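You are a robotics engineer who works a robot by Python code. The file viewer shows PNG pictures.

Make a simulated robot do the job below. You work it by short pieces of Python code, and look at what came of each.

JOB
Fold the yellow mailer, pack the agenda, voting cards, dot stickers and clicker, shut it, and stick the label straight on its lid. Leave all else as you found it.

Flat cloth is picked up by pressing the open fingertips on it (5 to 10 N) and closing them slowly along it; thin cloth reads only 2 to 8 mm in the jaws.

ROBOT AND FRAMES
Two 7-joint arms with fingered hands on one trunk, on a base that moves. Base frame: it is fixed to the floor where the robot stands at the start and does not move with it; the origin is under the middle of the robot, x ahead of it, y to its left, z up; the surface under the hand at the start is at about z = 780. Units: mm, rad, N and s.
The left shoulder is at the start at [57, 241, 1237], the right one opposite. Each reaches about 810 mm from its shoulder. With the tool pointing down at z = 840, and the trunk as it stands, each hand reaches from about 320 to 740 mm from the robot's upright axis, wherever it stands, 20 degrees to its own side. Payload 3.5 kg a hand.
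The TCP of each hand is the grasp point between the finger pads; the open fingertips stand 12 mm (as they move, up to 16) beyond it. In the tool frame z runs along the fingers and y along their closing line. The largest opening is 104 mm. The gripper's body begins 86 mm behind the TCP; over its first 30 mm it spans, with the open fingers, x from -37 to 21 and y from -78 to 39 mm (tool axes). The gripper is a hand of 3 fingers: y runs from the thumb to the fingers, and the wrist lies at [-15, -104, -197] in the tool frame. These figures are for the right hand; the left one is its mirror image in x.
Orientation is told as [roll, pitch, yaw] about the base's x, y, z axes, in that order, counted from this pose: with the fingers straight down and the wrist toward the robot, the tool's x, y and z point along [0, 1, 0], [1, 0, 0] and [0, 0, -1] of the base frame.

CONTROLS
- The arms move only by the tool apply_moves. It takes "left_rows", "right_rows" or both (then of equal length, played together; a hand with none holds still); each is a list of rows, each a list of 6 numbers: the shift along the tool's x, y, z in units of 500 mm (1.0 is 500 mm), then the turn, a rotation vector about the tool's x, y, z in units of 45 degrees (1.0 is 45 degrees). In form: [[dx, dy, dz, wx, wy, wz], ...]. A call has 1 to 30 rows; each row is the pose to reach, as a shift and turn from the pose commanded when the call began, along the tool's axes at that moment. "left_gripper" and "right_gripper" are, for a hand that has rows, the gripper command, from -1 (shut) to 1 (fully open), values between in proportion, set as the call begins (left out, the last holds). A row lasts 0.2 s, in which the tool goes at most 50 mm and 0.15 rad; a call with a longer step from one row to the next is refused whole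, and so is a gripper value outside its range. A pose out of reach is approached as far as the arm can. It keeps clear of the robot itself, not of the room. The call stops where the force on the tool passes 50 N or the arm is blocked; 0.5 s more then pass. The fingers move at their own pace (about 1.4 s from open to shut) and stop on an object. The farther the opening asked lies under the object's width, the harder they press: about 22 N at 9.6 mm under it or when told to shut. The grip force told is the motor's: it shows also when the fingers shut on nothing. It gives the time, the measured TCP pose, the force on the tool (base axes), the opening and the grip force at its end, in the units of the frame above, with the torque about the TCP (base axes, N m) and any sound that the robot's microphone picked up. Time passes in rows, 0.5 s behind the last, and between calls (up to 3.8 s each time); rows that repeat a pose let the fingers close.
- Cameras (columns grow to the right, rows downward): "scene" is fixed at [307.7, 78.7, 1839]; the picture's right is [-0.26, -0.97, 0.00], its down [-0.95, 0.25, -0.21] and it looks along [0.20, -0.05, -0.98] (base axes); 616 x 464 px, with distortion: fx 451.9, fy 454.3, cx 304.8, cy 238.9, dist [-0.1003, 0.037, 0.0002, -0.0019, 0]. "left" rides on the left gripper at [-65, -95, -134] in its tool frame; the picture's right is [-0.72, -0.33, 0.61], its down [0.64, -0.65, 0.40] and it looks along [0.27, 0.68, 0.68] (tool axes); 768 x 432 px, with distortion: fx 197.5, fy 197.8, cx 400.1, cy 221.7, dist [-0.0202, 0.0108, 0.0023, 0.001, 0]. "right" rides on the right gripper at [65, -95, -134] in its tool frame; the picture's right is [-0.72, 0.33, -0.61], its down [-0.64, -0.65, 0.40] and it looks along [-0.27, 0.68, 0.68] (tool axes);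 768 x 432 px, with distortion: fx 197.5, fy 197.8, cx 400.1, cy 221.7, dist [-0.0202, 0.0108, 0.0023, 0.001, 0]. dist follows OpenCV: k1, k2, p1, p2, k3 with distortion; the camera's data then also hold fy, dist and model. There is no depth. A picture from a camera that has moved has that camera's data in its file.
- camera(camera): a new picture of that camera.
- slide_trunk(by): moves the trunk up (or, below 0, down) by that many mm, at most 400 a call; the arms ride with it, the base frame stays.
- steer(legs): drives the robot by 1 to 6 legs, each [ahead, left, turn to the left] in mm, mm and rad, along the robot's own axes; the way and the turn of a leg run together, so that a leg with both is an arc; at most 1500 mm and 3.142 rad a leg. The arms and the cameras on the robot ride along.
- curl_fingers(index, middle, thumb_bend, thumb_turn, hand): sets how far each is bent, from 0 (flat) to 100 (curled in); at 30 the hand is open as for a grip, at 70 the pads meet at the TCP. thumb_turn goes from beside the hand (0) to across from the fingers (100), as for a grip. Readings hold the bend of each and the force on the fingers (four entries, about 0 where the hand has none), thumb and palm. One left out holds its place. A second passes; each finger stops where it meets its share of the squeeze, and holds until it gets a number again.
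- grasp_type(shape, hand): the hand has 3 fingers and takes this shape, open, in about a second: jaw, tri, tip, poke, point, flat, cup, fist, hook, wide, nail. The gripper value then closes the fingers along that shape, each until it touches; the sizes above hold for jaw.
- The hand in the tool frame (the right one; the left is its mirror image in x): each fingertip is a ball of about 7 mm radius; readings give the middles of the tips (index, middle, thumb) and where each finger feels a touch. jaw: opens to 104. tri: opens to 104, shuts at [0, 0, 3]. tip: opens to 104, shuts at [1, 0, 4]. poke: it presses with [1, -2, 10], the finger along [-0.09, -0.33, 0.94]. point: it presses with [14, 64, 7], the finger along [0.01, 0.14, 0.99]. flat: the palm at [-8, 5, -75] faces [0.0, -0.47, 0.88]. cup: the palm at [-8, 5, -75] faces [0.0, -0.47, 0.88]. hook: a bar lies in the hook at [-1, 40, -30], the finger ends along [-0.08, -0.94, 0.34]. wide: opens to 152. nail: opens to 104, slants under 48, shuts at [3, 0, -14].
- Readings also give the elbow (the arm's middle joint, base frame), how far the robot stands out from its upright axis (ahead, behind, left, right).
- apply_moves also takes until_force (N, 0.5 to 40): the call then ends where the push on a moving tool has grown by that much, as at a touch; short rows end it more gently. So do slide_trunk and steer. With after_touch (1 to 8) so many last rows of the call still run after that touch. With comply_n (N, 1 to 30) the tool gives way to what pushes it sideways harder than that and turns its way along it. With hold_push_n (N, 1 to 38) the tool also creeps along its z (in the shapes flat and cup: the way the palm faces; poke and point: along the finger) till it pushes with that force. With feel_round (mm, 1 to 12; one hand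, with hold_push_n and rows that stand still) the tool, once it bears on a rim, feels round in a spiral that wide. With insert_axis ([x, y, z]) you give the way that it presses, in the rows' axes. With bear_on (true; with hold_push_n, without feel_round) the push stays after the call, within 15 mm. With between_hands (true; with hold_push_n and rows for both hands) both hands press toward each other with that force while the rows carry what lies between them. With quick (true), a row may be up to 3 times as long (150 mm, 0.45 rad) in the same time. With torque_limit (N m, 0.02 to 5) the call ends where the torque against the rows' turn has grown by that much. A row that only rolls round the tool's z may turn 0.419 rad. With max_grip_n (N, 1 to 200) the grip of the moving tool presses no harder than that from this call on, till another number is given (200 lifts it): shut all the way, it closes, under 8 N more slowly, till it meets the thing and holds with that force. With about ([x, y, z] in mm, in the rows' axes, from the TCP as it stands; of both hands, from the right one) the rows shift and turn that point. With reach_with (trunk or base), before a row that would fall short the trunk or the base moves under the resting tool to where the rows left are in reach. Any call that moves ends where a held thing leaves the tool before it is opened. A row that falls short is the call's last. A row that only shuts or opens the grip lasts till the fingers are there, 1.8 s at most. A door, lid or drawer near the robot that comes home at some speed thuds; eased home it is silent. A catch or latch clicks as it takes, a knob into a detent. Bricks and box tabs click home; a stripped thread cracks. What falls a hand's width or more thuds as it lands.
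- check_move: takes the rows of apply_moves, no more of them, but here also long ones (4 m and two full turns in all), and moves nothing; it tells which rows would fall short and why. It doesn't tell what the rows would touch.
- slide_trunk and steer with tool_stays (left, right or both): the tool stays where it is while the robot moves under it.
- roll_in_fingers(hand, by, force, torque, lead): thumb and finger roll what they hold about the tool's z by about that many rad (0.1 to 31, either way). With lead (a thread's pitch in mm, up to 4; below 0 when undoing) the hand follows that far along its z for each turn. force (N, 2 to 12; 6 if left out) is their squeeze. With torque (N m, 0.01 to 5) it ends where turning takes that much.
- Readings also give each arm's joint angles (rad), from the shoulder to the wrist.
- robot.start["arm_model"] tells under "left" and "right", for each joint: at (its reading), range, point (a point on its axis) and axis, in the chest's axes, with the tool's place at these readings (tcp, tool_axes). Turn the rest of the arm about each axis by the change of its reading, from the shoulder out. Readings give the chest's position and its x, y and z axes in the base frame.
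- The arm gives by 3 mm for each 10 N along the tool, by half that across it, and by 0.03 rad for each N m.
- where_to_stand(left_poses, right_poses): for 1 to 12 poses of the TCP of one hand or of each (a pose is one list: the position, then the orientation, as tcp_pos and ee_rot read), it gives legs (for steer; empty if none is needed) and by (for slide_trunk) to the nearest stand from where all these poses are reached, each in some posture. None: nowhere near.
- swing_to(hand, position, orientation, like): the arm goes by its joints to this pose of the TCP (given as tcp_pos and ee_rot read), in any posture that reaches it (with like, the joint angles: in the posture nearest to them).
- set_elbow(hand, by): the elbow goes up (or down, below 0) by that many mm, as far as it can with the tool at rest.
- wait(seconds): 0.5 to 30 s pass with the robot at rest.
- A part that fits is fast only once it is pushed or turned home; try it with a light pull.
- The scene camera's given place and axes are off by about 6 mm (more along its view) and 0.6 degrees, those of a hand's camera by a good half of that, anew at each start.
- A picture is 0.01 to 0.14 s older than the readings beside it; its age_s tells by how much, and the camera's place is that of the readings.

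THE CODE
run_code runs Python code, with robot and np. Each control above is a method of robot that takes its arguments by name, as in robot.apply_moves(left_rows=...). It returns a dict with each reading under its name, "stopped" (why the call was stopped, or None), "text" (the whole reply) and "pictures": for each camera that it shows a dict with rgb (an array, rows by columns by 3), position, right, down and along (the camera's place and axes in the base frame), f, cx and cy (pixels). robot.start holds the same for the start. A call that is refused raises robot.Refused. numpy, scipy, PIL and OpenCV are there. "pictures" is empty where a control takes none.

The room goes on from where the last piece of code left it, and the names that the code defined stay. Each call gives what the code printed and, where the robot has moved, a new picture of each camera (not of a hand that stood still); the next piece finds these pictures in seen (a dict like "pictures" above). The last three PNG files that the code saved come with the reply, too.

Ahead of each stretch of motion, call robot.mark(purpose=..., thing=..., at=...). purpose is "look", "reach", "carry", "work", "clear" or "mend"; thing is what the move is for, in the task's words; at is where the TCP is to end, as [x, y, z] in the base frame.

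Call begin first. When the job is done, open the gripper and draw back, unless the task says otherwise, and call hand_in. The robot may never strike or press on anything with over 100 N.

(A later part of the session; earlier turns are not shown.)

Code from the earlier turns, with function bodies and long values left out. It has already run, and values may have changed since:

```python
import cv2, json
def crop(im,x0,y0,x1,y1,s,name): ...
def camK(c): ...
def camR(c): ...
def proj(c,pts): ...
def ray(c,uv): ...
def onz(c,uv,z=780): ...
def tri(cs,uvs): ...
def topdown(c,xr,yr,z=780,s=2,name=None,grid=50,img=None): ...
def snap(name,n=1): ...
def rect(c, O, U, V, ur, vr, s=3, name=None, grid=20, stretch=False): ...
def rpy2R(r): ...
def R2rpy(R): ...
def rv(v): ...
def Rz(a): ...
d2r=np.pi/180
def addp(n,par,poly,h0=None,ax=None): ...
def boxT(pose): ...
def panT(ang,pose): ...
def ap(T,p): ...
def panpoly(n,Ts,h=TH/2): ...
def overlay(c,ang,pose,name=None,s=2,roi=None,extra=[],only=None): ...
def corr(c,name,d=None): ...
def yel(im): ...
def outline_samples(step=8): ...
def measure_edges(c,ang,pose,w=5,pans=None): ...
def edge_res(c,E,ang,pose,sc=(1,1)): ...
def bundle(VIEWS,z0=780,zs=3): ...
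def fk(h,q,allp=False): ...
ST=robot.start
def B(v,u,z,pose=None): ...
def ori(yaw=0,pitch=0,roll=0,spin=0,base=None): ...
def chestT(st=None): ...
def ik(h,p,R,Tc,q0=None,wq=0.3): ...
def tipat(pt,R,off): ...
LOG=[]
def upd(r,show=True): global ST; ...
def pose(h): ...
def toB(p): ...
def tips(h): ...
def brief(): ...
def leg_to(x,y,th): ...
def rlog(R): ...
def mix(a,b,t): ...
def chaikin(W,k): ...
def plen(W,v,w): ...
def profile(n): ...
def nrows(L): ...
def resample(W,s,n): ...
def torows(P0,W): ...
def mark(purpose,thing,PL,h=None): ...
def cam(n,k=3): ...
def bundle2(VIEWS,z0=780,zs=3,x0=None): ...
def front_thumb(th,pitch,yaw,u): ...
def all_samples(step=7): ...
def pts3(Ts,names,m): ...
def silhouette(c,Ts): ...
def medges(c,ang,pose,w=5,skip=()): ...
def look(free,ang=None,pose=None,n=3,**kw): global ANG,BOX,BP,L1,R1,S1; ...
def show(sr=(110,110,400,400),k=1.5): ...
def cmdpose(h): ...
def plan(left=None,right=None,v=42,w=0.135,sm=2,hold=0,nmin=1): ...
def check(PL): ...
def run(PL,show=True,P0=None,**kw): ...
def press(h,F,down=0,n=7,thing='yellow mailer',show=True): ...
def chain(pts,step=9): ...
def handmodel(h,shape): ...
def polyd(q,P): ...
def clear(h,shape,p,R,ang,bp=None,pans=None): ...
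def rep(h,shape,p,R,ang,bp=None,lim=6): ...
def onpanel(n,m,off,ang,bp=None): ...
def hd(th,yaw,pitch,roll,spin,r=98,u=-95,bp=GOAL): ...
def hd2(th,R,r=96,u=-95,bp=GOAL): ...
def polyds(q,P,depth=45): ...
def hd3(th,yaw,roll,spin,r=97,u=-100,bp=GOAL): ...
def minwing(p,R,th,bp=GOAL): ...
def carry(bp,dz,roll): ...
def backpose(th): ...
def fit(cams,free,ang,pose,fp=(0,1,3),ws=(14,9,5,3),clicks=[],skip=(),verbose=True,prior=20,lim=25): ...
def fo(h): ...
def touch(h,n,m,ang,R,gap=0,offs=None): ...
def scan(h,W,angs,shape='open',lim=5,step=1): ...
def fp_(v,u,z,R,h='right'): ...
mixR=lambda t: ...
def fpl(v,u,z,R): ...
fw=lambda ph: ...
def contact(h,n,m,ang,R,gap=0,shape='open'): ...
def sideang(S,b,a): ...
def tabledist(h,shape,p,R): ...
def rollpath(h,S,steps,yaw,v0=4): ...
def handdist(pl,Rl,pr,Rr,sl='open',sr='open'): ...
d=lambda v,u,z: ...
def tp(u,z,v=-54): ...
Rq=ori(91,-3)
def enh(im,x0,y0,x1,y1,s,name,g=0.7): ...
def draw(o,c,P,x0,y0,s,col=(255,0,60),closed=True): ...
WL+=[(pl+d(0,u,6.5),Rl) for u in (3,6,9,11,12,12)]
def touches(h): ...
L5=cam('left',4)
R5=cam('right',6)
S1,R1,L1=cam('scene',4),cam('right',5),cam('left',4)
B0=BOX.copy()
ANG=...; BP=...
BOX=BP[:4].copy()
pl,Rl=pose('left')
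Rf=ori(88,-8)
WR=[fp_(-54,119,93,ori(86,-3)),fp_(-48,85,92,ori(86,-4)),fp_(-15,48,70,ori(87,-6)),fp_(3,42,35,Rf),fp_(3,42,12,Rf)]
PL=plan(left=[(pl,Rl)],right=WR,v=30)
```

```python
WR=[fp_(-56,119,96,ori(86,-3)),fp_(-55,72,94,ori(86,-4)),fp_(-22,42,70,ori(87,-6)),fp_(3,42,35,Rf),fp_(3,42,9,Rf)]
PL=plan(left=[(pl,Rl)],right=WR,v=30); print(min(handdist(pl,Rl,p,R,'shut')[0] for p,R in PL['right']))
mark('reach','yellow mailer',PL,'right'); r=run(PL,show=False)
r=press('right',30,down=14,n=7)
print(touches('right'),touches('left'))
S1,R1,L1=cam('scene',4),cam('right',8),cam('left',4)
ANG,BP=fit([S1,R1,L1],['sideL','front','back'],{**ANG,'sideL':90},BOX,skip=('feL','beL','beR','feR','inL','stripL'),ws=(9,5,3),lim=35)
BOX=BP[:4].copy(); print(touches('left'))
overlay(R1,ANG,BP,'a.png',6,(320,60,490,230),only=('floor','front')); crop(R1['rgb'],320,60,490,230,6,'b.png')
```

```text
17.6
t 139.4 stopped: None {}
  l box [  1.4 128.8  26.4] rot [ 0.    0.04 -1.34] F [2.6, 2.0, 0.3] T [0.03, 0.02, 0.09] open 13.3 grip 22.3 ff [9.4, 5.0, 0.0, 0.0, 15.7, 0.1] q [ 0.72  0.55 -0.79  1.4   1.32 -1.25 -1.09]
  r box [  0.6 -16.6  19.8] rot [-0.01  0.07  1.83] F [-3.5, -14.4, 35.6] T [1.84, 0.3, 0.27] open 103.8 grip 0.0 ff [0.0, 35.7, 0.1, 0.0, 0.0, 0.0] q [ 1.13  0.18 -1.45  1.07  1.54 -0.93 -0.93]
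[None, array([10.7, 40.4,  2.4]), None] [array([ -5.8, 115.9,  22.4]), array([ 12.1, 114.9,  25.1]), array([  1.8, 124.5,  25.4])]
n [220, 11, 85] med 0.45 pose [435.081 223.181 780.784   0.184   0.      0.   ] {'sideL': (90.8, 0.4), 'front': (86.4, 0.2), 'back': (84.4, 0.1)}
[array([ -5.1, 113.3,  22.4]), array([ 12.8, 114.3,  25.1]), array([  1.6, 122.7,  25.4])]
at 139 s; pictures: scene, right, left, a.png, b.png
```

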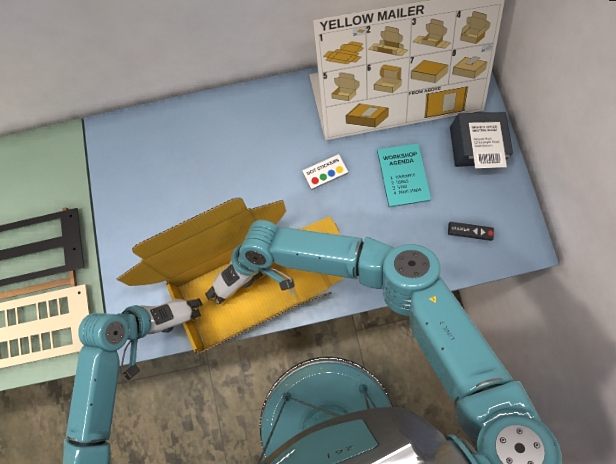

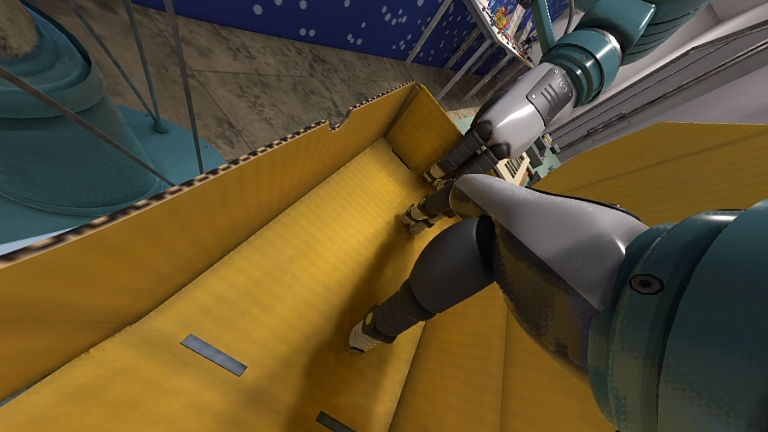

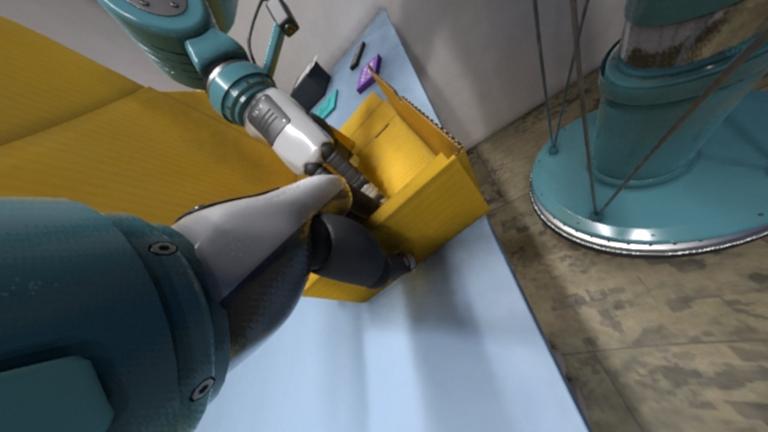

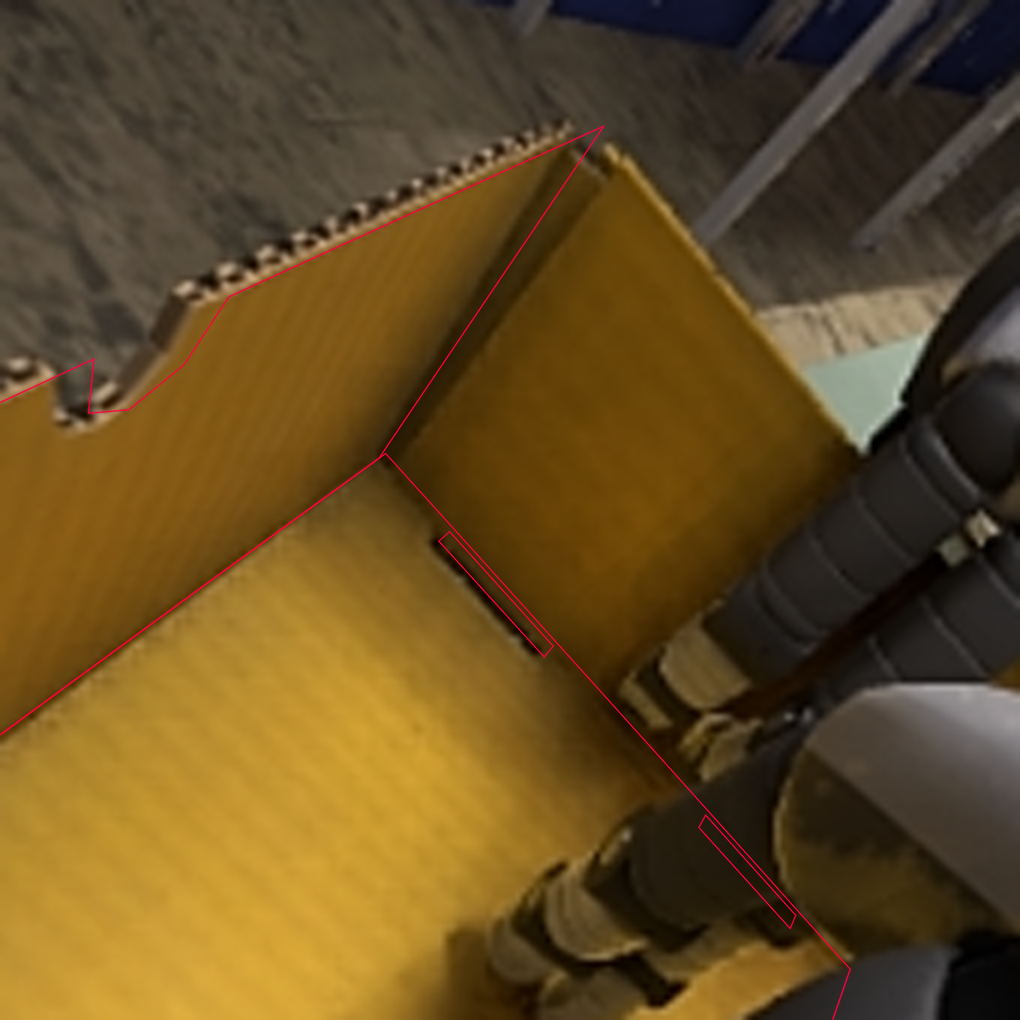

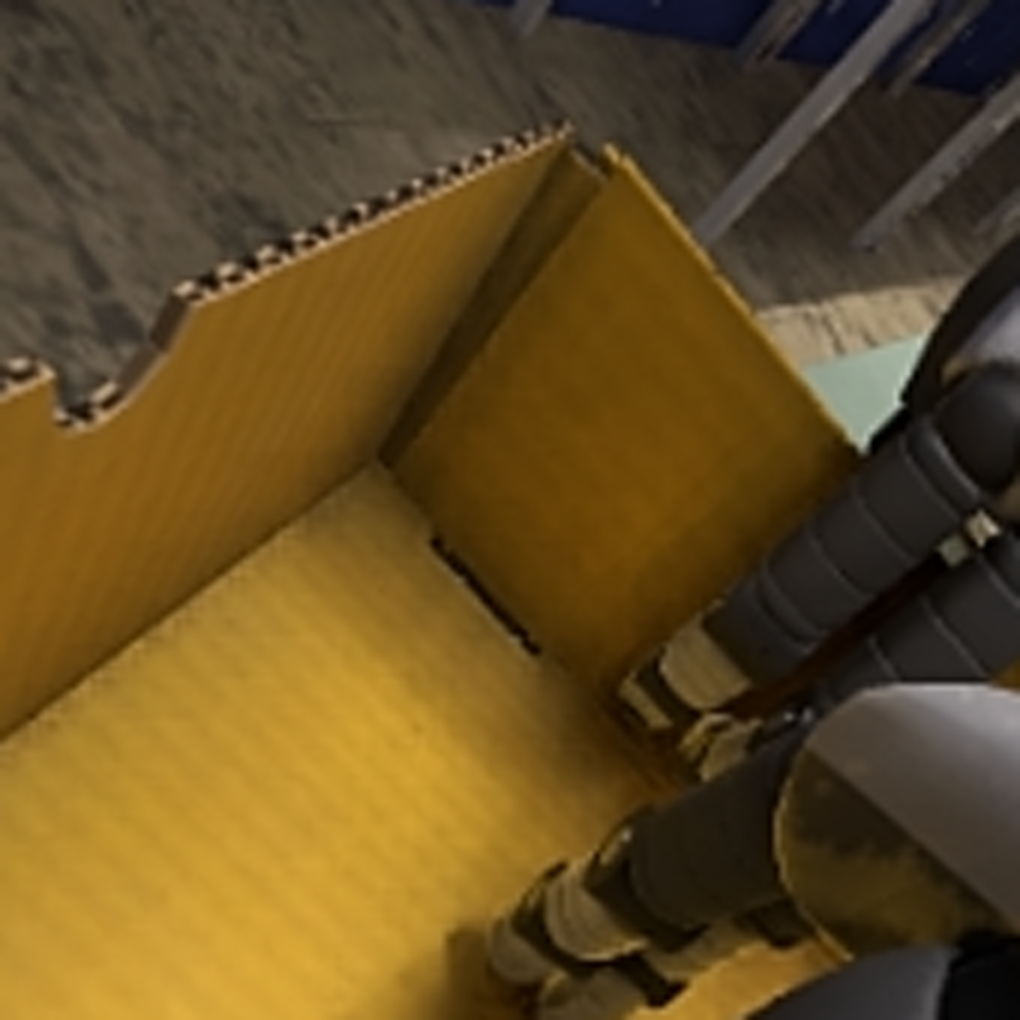

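```python
for l in LOG[-3:]:
    print([ln for ln in l['text'].split('\n') if not any(ln.startswith(k) for k in ('left_','right_','trunk','robot x','stands','chest','left joints allow','right joints allow'))], l['left_opening'], l['left_finger forces'])
R8=cam('right',12); enh(R8['rgb'],375,125,425,180,18,'a.png',0.8)
crop(L1['rgb'],380,110,500,230,8,'b.png')
```

```text
['t: 135.3'] 22.4 [12.8, 4.7, 0.0, 0.1, 11.2, 0.0]
['t: 137.4'] 17.2 [8.1, 4.4, 0.0, 0.0, 13.1, 0.0]
['t: 139.4'] 13.3 [9.4, 5.0, 0.0, 0.0, 15.7, 0.1]
at 139 s; pictures: a.png, b.png
```

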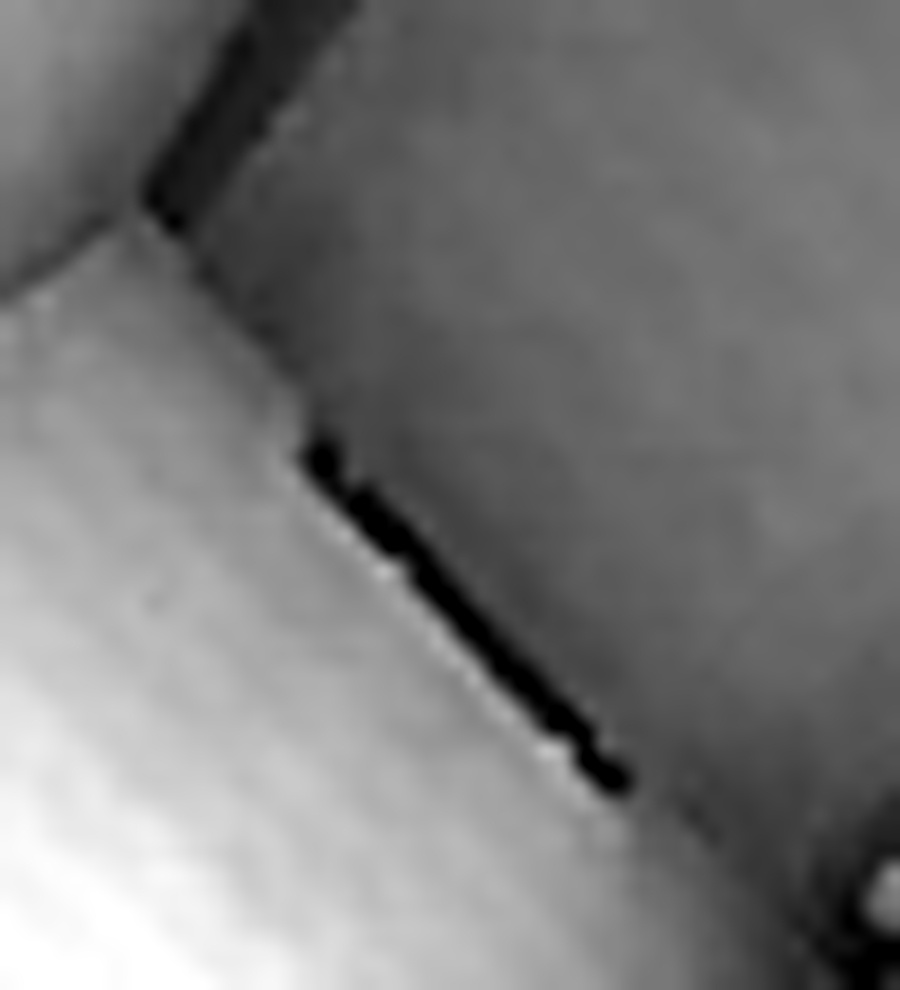

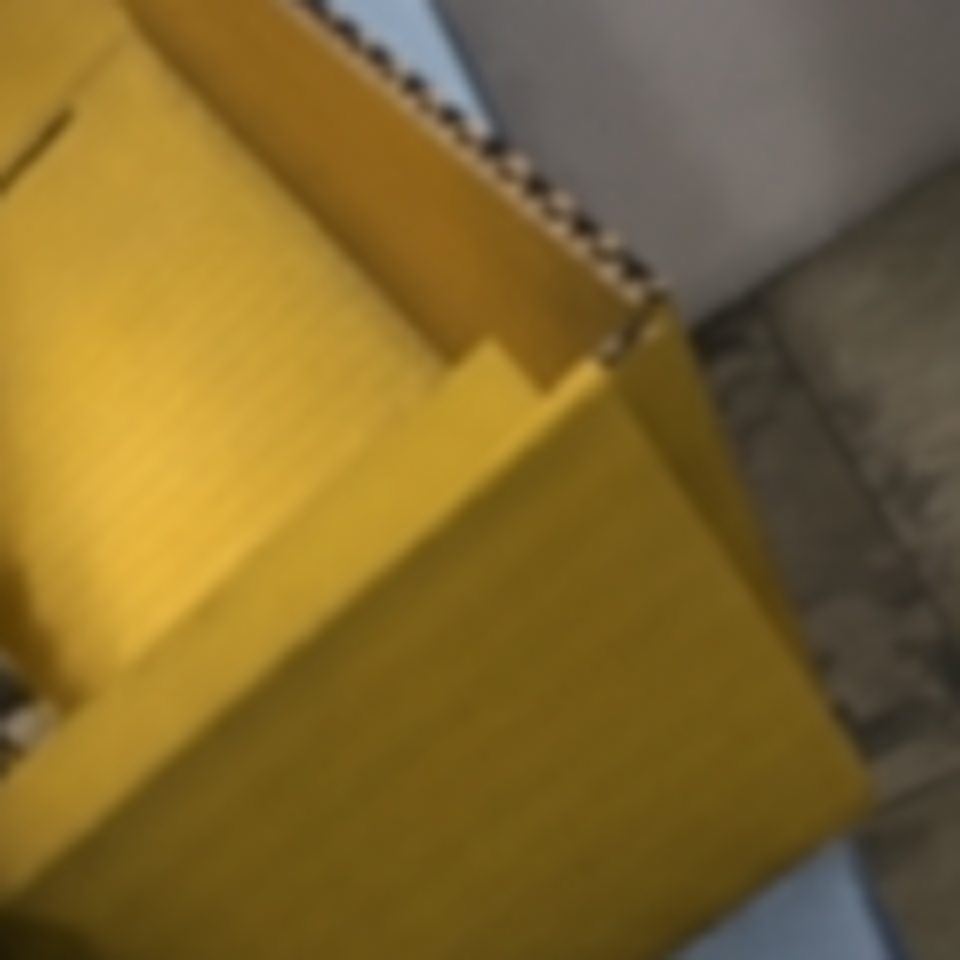

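```python
pl,Rl=pose('left')
Rk=lambda a: rv(d(1,0,0)*a*d2r)@Rl
print((Rk(3)@[0,1,0])[2],(Rl@[0,1,0])[2])
sg=1 if (Rk(3)@[0,1,0])[2]<(Rl@[0,1,0])[2] else -1
WL=[(pl+d(0,u,z),Rk(sg*a)) for u,z,a in [(0,-3,1),(0,-6,2),(0,-9,3),(0,-12,4),(-1.5,-13,4.5),(-3,-14,5),(-4.5,-14.5,5),(-6,-15,5),(-6,-15,5)]]
PL={'left':WL}; mark('work','yellow mailer',PL)
r=run(PL); print(touches('left'),touches('right'))
R8=cam('right',10); enh(R8['rgb'],375,125,425,180,18,'a.png',0.8)
L5=cam('left',4); crop(L5['rgb'],380,110,500,230,8,'b.png')
```

```text
-0.09616318418023088 -0.043985804040905185
t 141.7 stopped: None {}
  l box [  2.4 124.7  23.1] rot [ 0.01  0.13 -1.34] F [-5.0, 11.3, 23.3] T [-0.08, -0.02, 0.06] open 13.2 grip 21.9 ff [10.7, 2.7, 0.0, 0.0, 24.9, 0.0] q [ 0.75  0.52 -0.84  1.41  1.23 -1.26 -1.02]
  r box [ 15.4 -17.8  18.4] rot [-0.02  0.08  1.83] F [-0.2, -8.4, 30.6] T [1.73, 0.25, 0.09] open 103.8 grip 0.2 ff [0.0, 30.2, 0.0, 0.1, 0.0, 0.0] q [ 1.12  0.18 -1.46  1.07  1.54 -0.92 -0.92]
[array([ -3. , 115. ,  19.1]), array([ 13.9, 114.3,  18.7]), array([  2.6, 123.6,  21.9])] [None, array([19.7, 45.1,  2.8]), None]
at 142 s; pictures: scene, left, a.png, b.png
```

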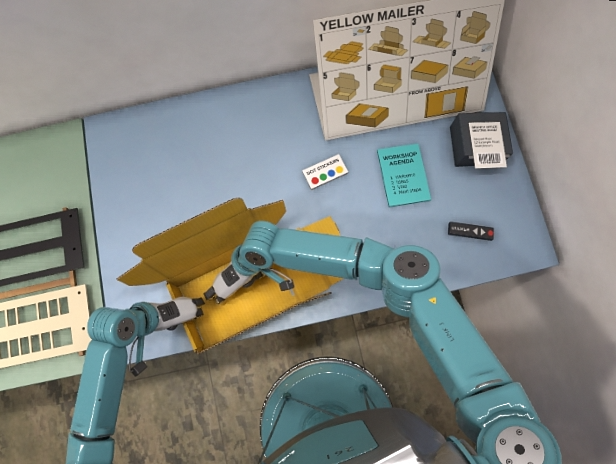

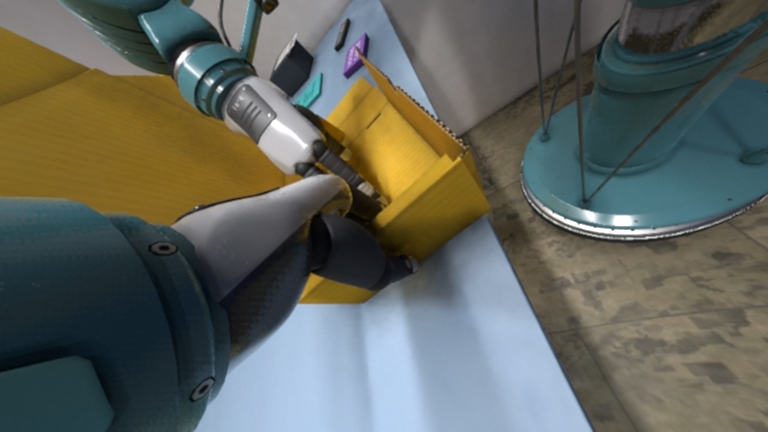

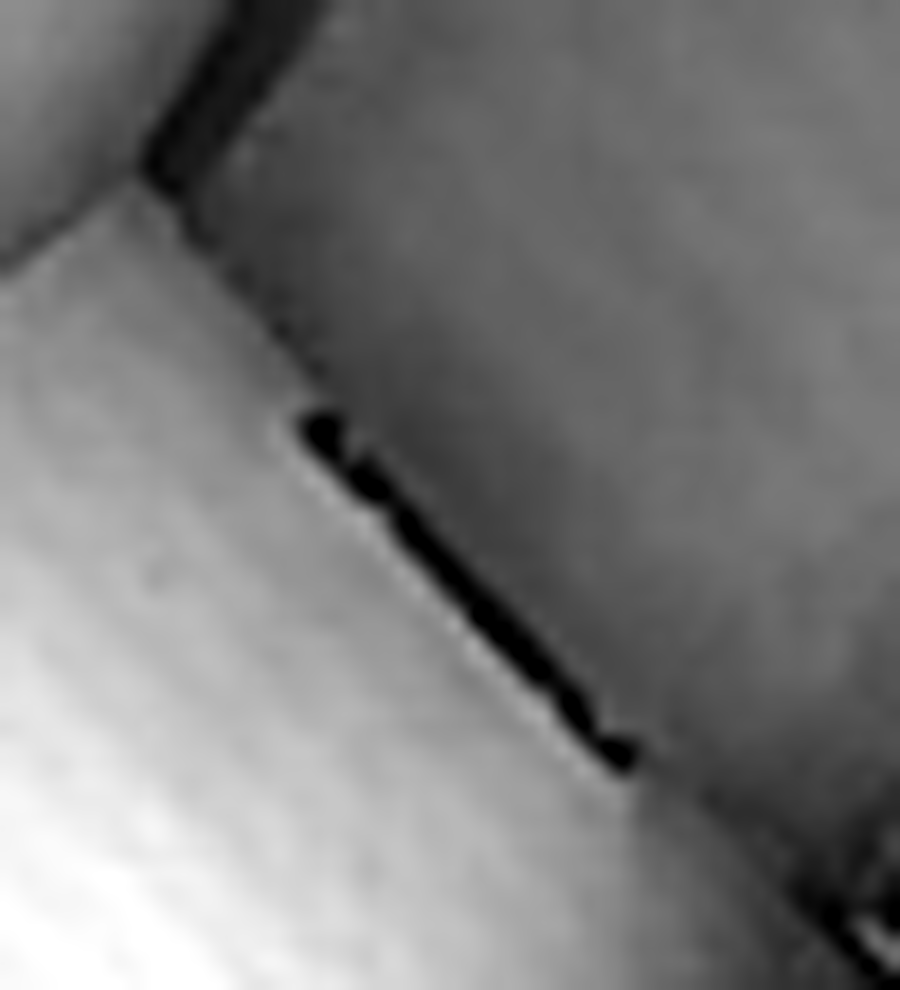

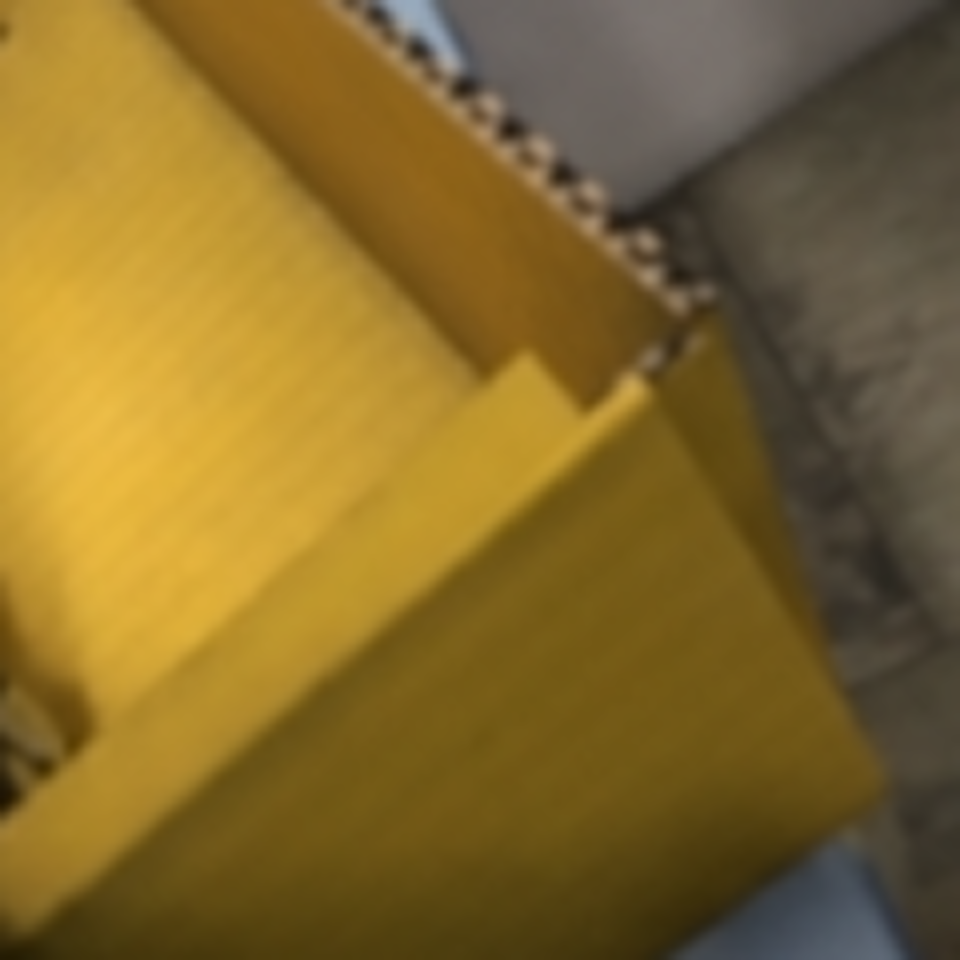

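```python
pl,Rl=pose('left'); print(ST['left_bend'],ST['left_fingertips'])
Rl2=ori(-89,-4)
Rq=ori(91,-3)
WR=[fp_(12,42,16,Rf),fp_(8,40,40,Rf),fp_(-20,42,72,ori(89,-6)),fp_(-45,75,97,ori(90,-4)),fp_(-43,110,98,Rq),fp_(-43,114,95,Rq)]
WL=[(pl+d(0,2,-2),Rl),(pl+d(0,2,-2),Rl2),(pl+d(10,2,-4),Rl2)]
PR=plan(right=WR,v=26)['right']; n=len(PR)
pc,Rc=cmdpose('left')
WL=[((pc+pl+d(0,2,0))/2,Rl)]+[(pl+d(0,2.5,-1),Rl)]*2+[(pl+d(10*t,2.5,-1-3*t),Rl@rv(t*cv2.Rodrigues(Rl.T@Rl2)[0].ravel())) for t in np.linspace(0,1,n-2)[1:]]
PL={'left':WL,'right':PR}; print(len(WL),n,min(handdist(*a,*b,'shut')[0] for a,b in zip(WL,PR)))
mark('mend','yellow mailer',PL,'right'); r=run(PL)
S1,R1,L1=cam('scene',4),cam('right',6),cam('left',4)
B0=BOX.copy(); B0[:2]+=d(10,0,0)[:2]
ANG,BP=fit([S1,R1,L1],['sideL','front','back'],{**ANG,'sideL':90},B0,skip=('feL','beL','beR','feR','inL','stripL'),ws=(12,8,5,3),lim=35)
BOX=BP[:4].copy(); print(touches('left'),[toB(t).round(1) for t in tips('right')])
overlay(R1,ANG,BP,'a.png',8,(340,180,470,300),only=('floor','front','stripL')); overlay(L1,ANG,BP,'c.png',4,(290,80,530,320),only=('floor','front','sideL','stripL','back'))
```

```text
[67.0, 65.0, 72.0, 100.0] [[-6.7, 13.8, 2.1], [11.1, 15.8, 0.6], [0.9, -3.3, 1.4]]
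9 9 14.3
t 144.7 stopped: None {}
  l box [ 12.6 125.1  22.5] rot [ 0.    0.06 -1.38] F [-3.5, -1.5, 8.4] T [-0.06, -0.03, -0.06] open 12.9 grip 21.8 ff [12.9, 6.0, 0.0, 0.1, 18.1, 0.0] q [ 0.76  0.51 -0.81  1.33  1.32 -1.27 -1.14]
  r box [-46.   51.   96.9] rot [0.01 0.07 1.77] F [-0.6, 0.4, -0.9] T [0.01, 0.0, 0.0] open 103.1 grip 0.0 ff [0.0, 0.1, 0.0, 0.0, 0.1, 0.0] q [ 1.23  0.17 -1.49  1.44  1.35 -0.97 -0.37]
n [216, 26, 87] med 0.43 pose [442.86  222.808 780.784   0.15    0.      0.   ] {'sideL': (89.6, 0.4), 'front': (85.4, 0.2), 'back': (84.9, 0.1)}
[array([ -4.1, 114.9,  19.5]), array([ 11.9, 114.6,  19.3]), array([  1.2, 123.8,  21.5])] [array([-64. , 108. ,  89.7]), array([-47.2, 111. ,  88.6]), array([-52.1,  -7.8,  99.1])]
at 145 s; pictures: scene, right, left, a.png, c.png
```

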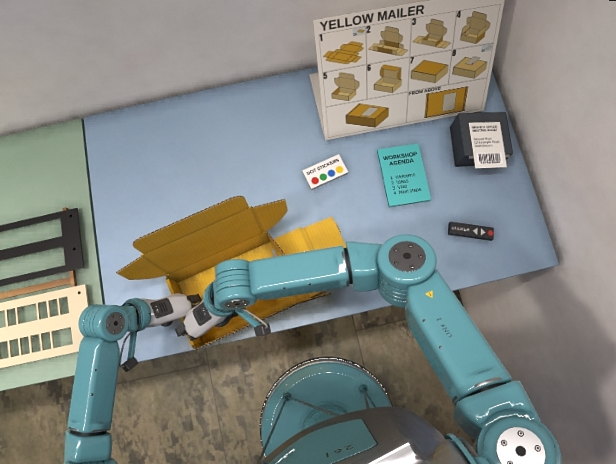

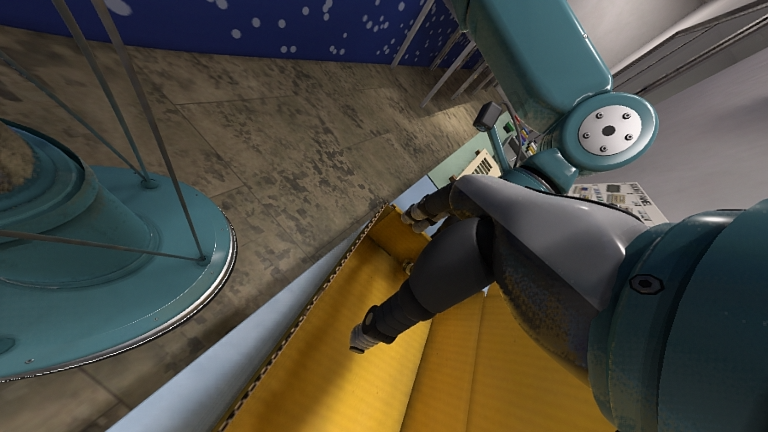

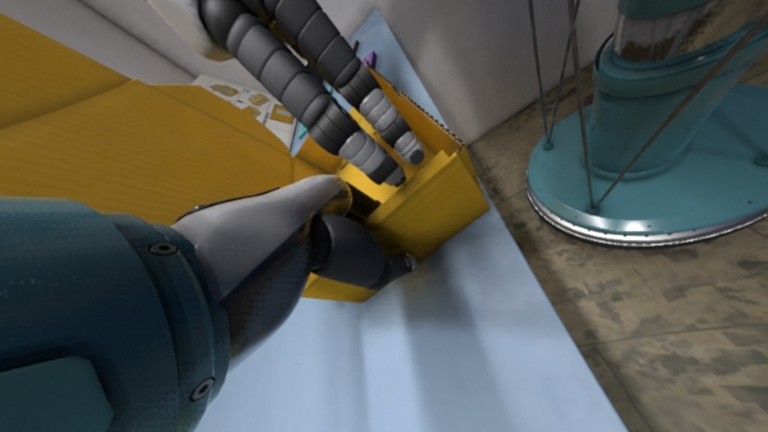

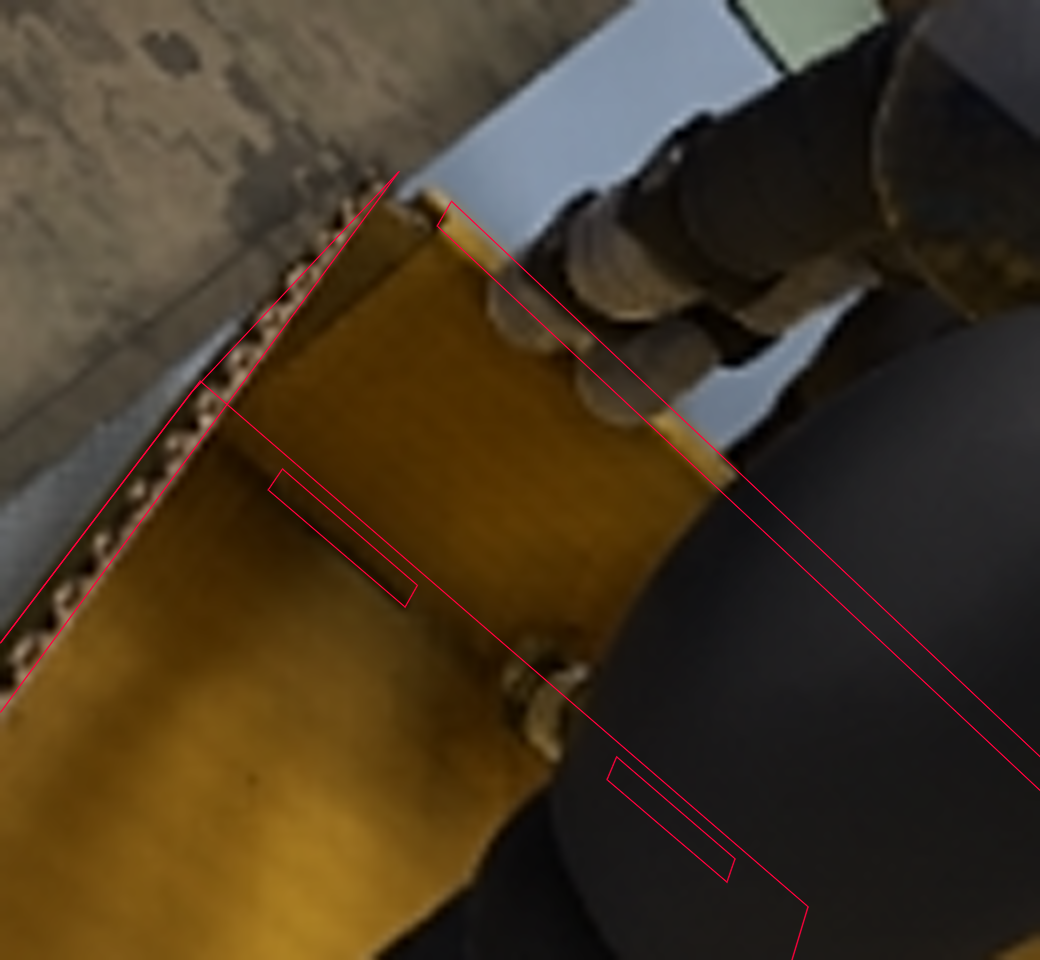

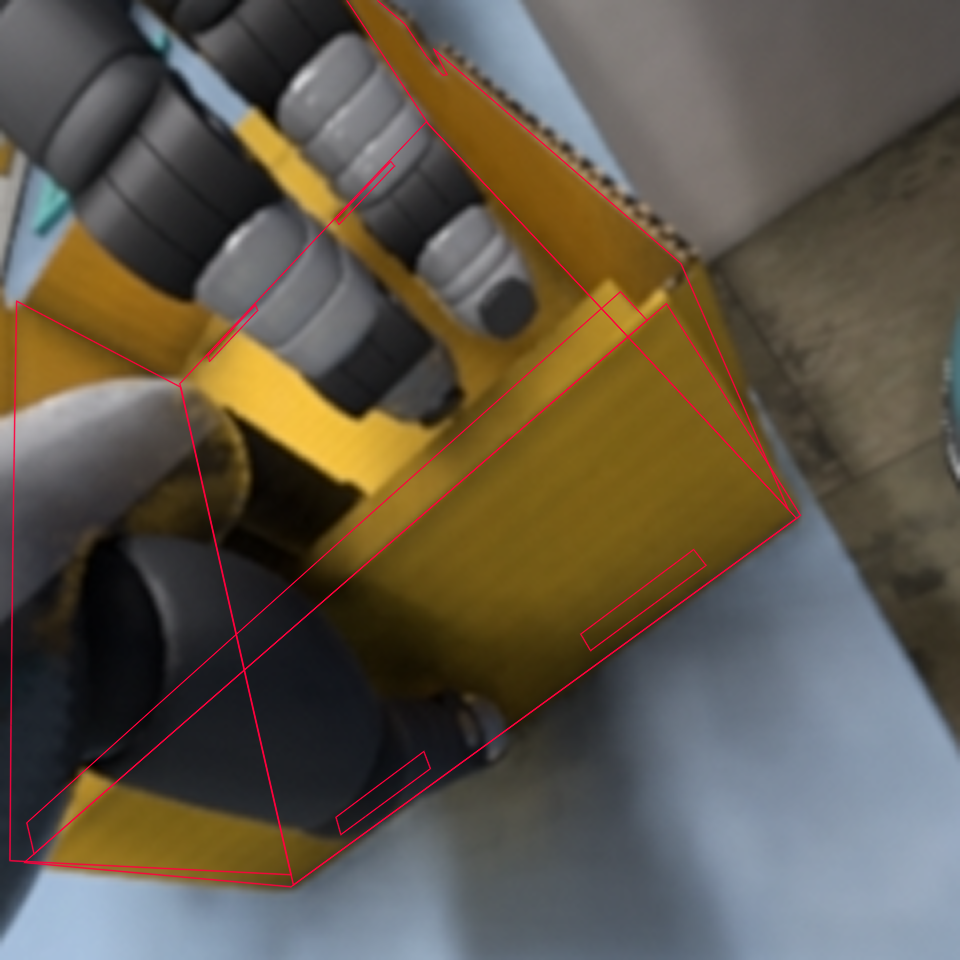

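```python
off=np.array(ST['right_fingertips'][:2]); print(off)
for y in (85,86,87,88,89,90): 
    R=ori(y,-3); q=[toB(B(0,0,0)+R@o) for o in off]; print(y,round(q[1][1]-q[0][1],1),end='; ')
Rq=ori(86,-3); cof=off.mean(0)
def tq(u,z,v=-52): return tipat(B(v,u,z),Rq,cof),Rq
WR=[tq(113,91),tq(116.3,89),tq(116.3,85),tq(115,80),tq(113,74),tq(111,68),tq(109.3,62),tq(108,57),tq(108,57)]
PL={'right':WR}; mark('mend','yellow mailer',PL); r=run(PL)
print(touches('left'),touches('right'),[toB(t).round(1) for t in tips('right')])
L5=cam('left',4); crop(L5['rgb'],290,80,530,320,4,'c.png')
R5=cam('right',8); enh(R5['rgb'],340,180,470,300,8,'b.png')
```

```text
[[  5.8  57.8   3.4]
 [-11.2  60.    4.1]]
85 0.7; 86 1.0; 87 1.3; 88 1.6; 89 1.9; 90 2.2; t 147.0 stopped: None {}
  l box [  0.4 127.3  22.2] rot [ 0.    0.06 -1.38] F [-0.7, 0.0, 7.2] T [-0.07, -0.02, 0.0] open 13.0 grip 21.8 ff [12.0, 5.5, 0.0, 0.0, 17.2, 0.0] q [ 0.76  0.51 -0.81  1.32  1.31 -1.27 -1.14]
  r box [-57.8  60.7  83. ] rot [-0.01 -0.03  1.66] F [-2.1, -2.5, 35.0] T [2.16, -0.03, 0.12] open 103.8 grip 0.0 ff [6.5, 28.1, 0.0, 0.1, 0.1, 0.0] q [ 1.17  0.22 -1.52  1.51  1.21 -0.82 -0.22]
[array([ -4.4, 115.3,  18.6]), array([ 12. , 116. ,  19.6]), array([  0.6, 124.5,  21.3])] [array([-59.7, 119.1,  78.5]), array([-44.8, 123. ,  76.6]), None] [array([-59.8, 121.8,  83.2]), array([-43.8, 121.7,  81.9]), array([-61.2,   2.1,  79.2])]
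at 147 s; pictures: scene, right, c.png, b.png
```

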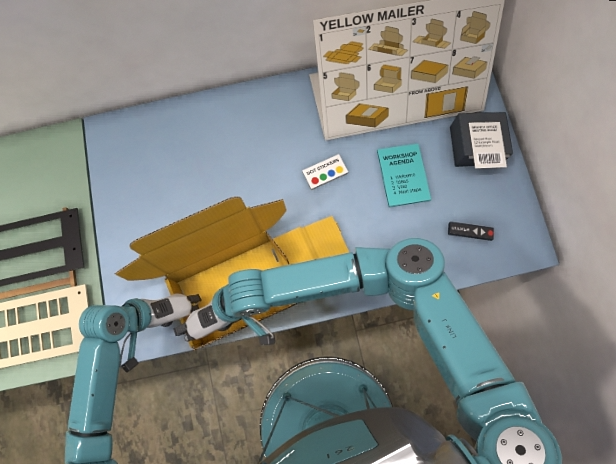

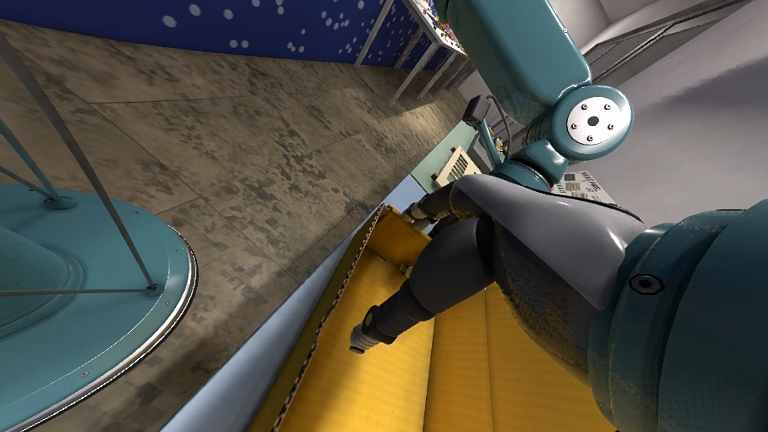

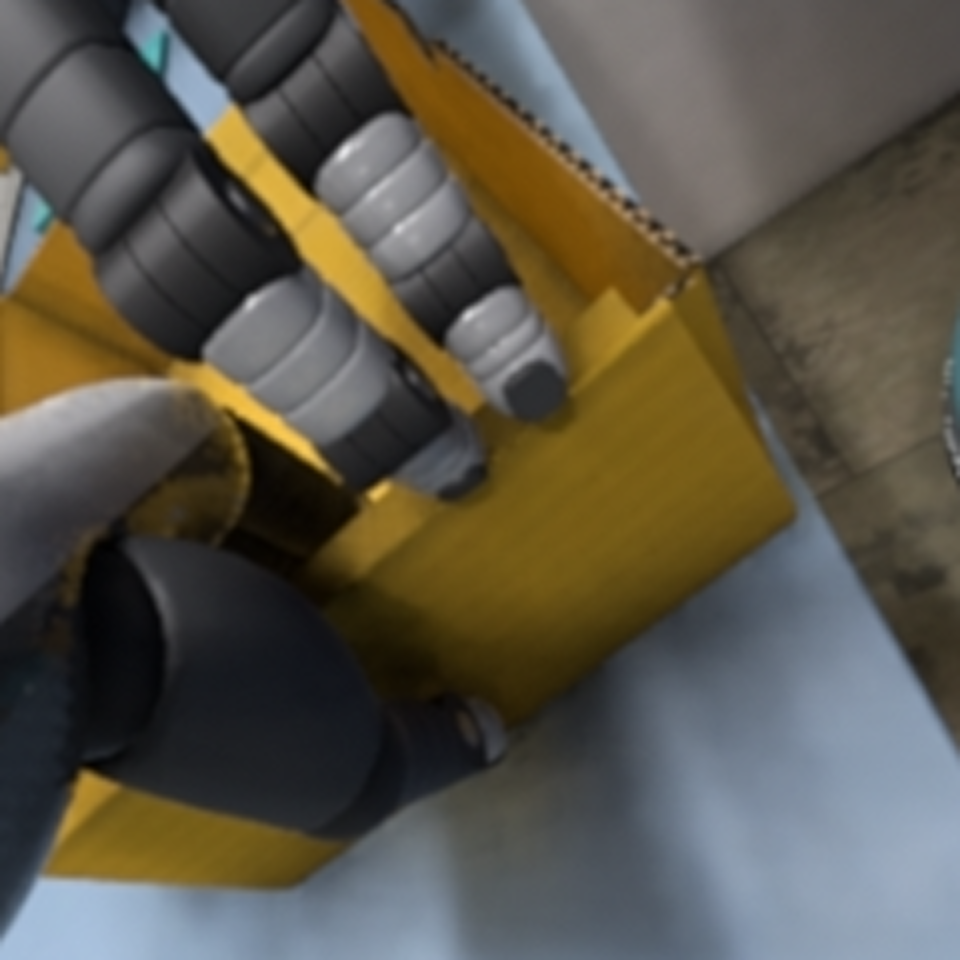

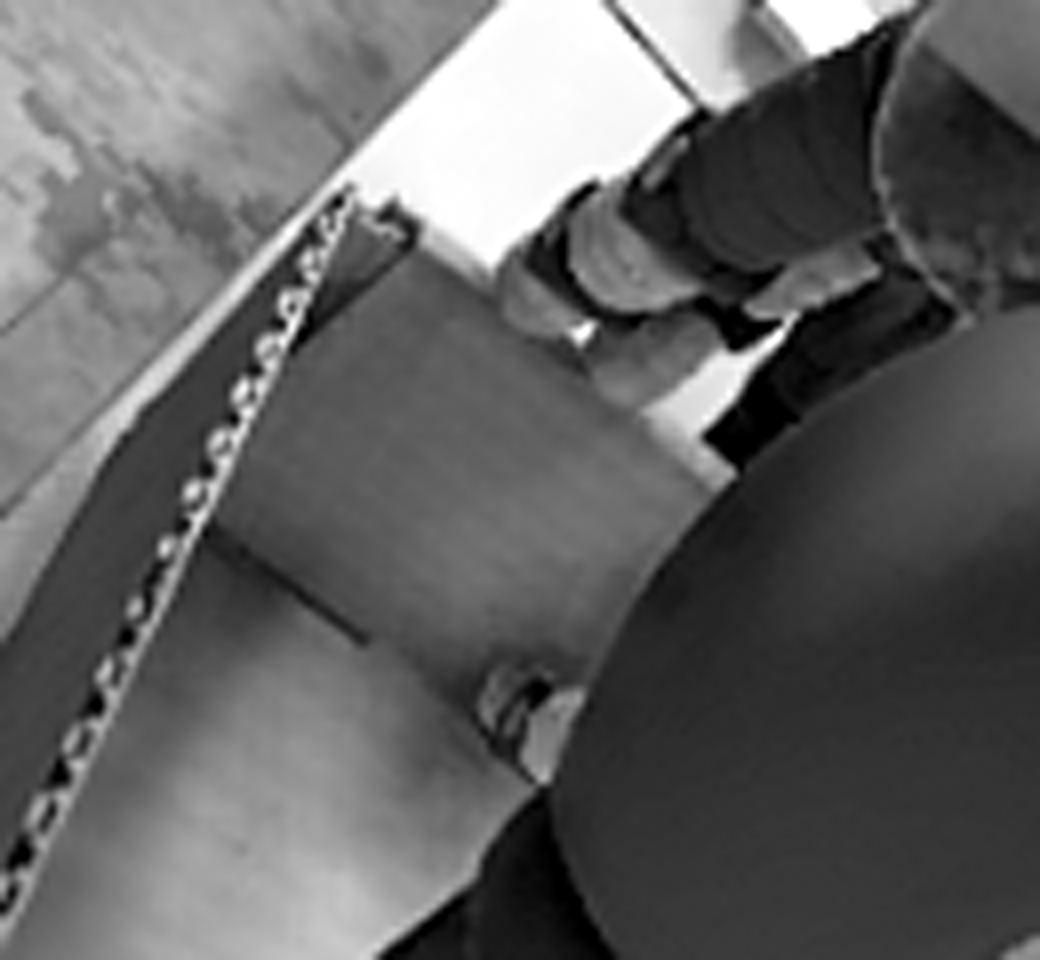

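```python
print(ST['left_bend'],ST['left_fingertips'])
b=ST['left_bend']
robot.mark(purpose='work',thing='yellow mailer',at=[round(float(x),1) for x in pose('left')[0]])
r=robot.curl_fingers(index=b[0]-1,middle=b[1]-1,hand='left'); upd(r,False); brief()
def extra(r): return [ln for ln in r['text'].split('\n') if not any(ln.startswith(k) for k in ('t:','left_','right_','trunk','robot x','stands','chest','left joints allow','right joints allow'))]
print(extra(r),ST['left_bend'],ST['left_fingertips'],touches('left'),touches('right'))
L5=cam('left',4); crop(L5['rgb'],290,80,530,320,4,'c.png')
R5=cam('right',8); enh(R5['rgb'],340,180,470,300,8,'b.png')
```

```text
[64.0, 63.0, 71.0, 100.0] [[-5.2, 17.1, 2.0], [10.9, 17.8, 2.1], [0.7, -2.6, 1.4]]
t 148.4 stopped: None {}
  l box [ -1.  126.1  20.3] rot [ 0.    0.06 -1.38] F [0.3, -2.8, 1.5] T [-0.04, 0.01, 0.02] open 6.3 grip 4.0 ff [4.7, 1.0, 0.1, 0.1, 2.1, 0.1] q [ 0.76  0.51 -0.81  1.32  1.31 -1.27 -1.14]
  r box [-58.1  61.2  83.5] rot [-0.02 -0.04  1.66] F [-3.4, 0.6, 35.4] T [2.14, 0.02, 0.2] open 102.9 grip 0.0 ff [7.1, 28.1, 0.0, 0.0, 0.0, 0.0] q [ 1.17  0.22 -1.52  1.52  1.21 -0.82 -0.22]
[] [63.0, 62.0, 71.0, 100.0] [[-4.6, 16.6, 3.3], [10.8, 19.0, 2.4], [1.2, -3.7, 2.6]] [array([ -4.2, 113.7,  15.5]), array([ 10.5, 113.5,  16.9]), array([  0.5, 123.4,  17.4])] [array([-60.7, 118.2,  77.6]), array([-45.1, 121.3,  74.3]), None]
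at 148 s; pictures: scene, left, c.png, b.png
```

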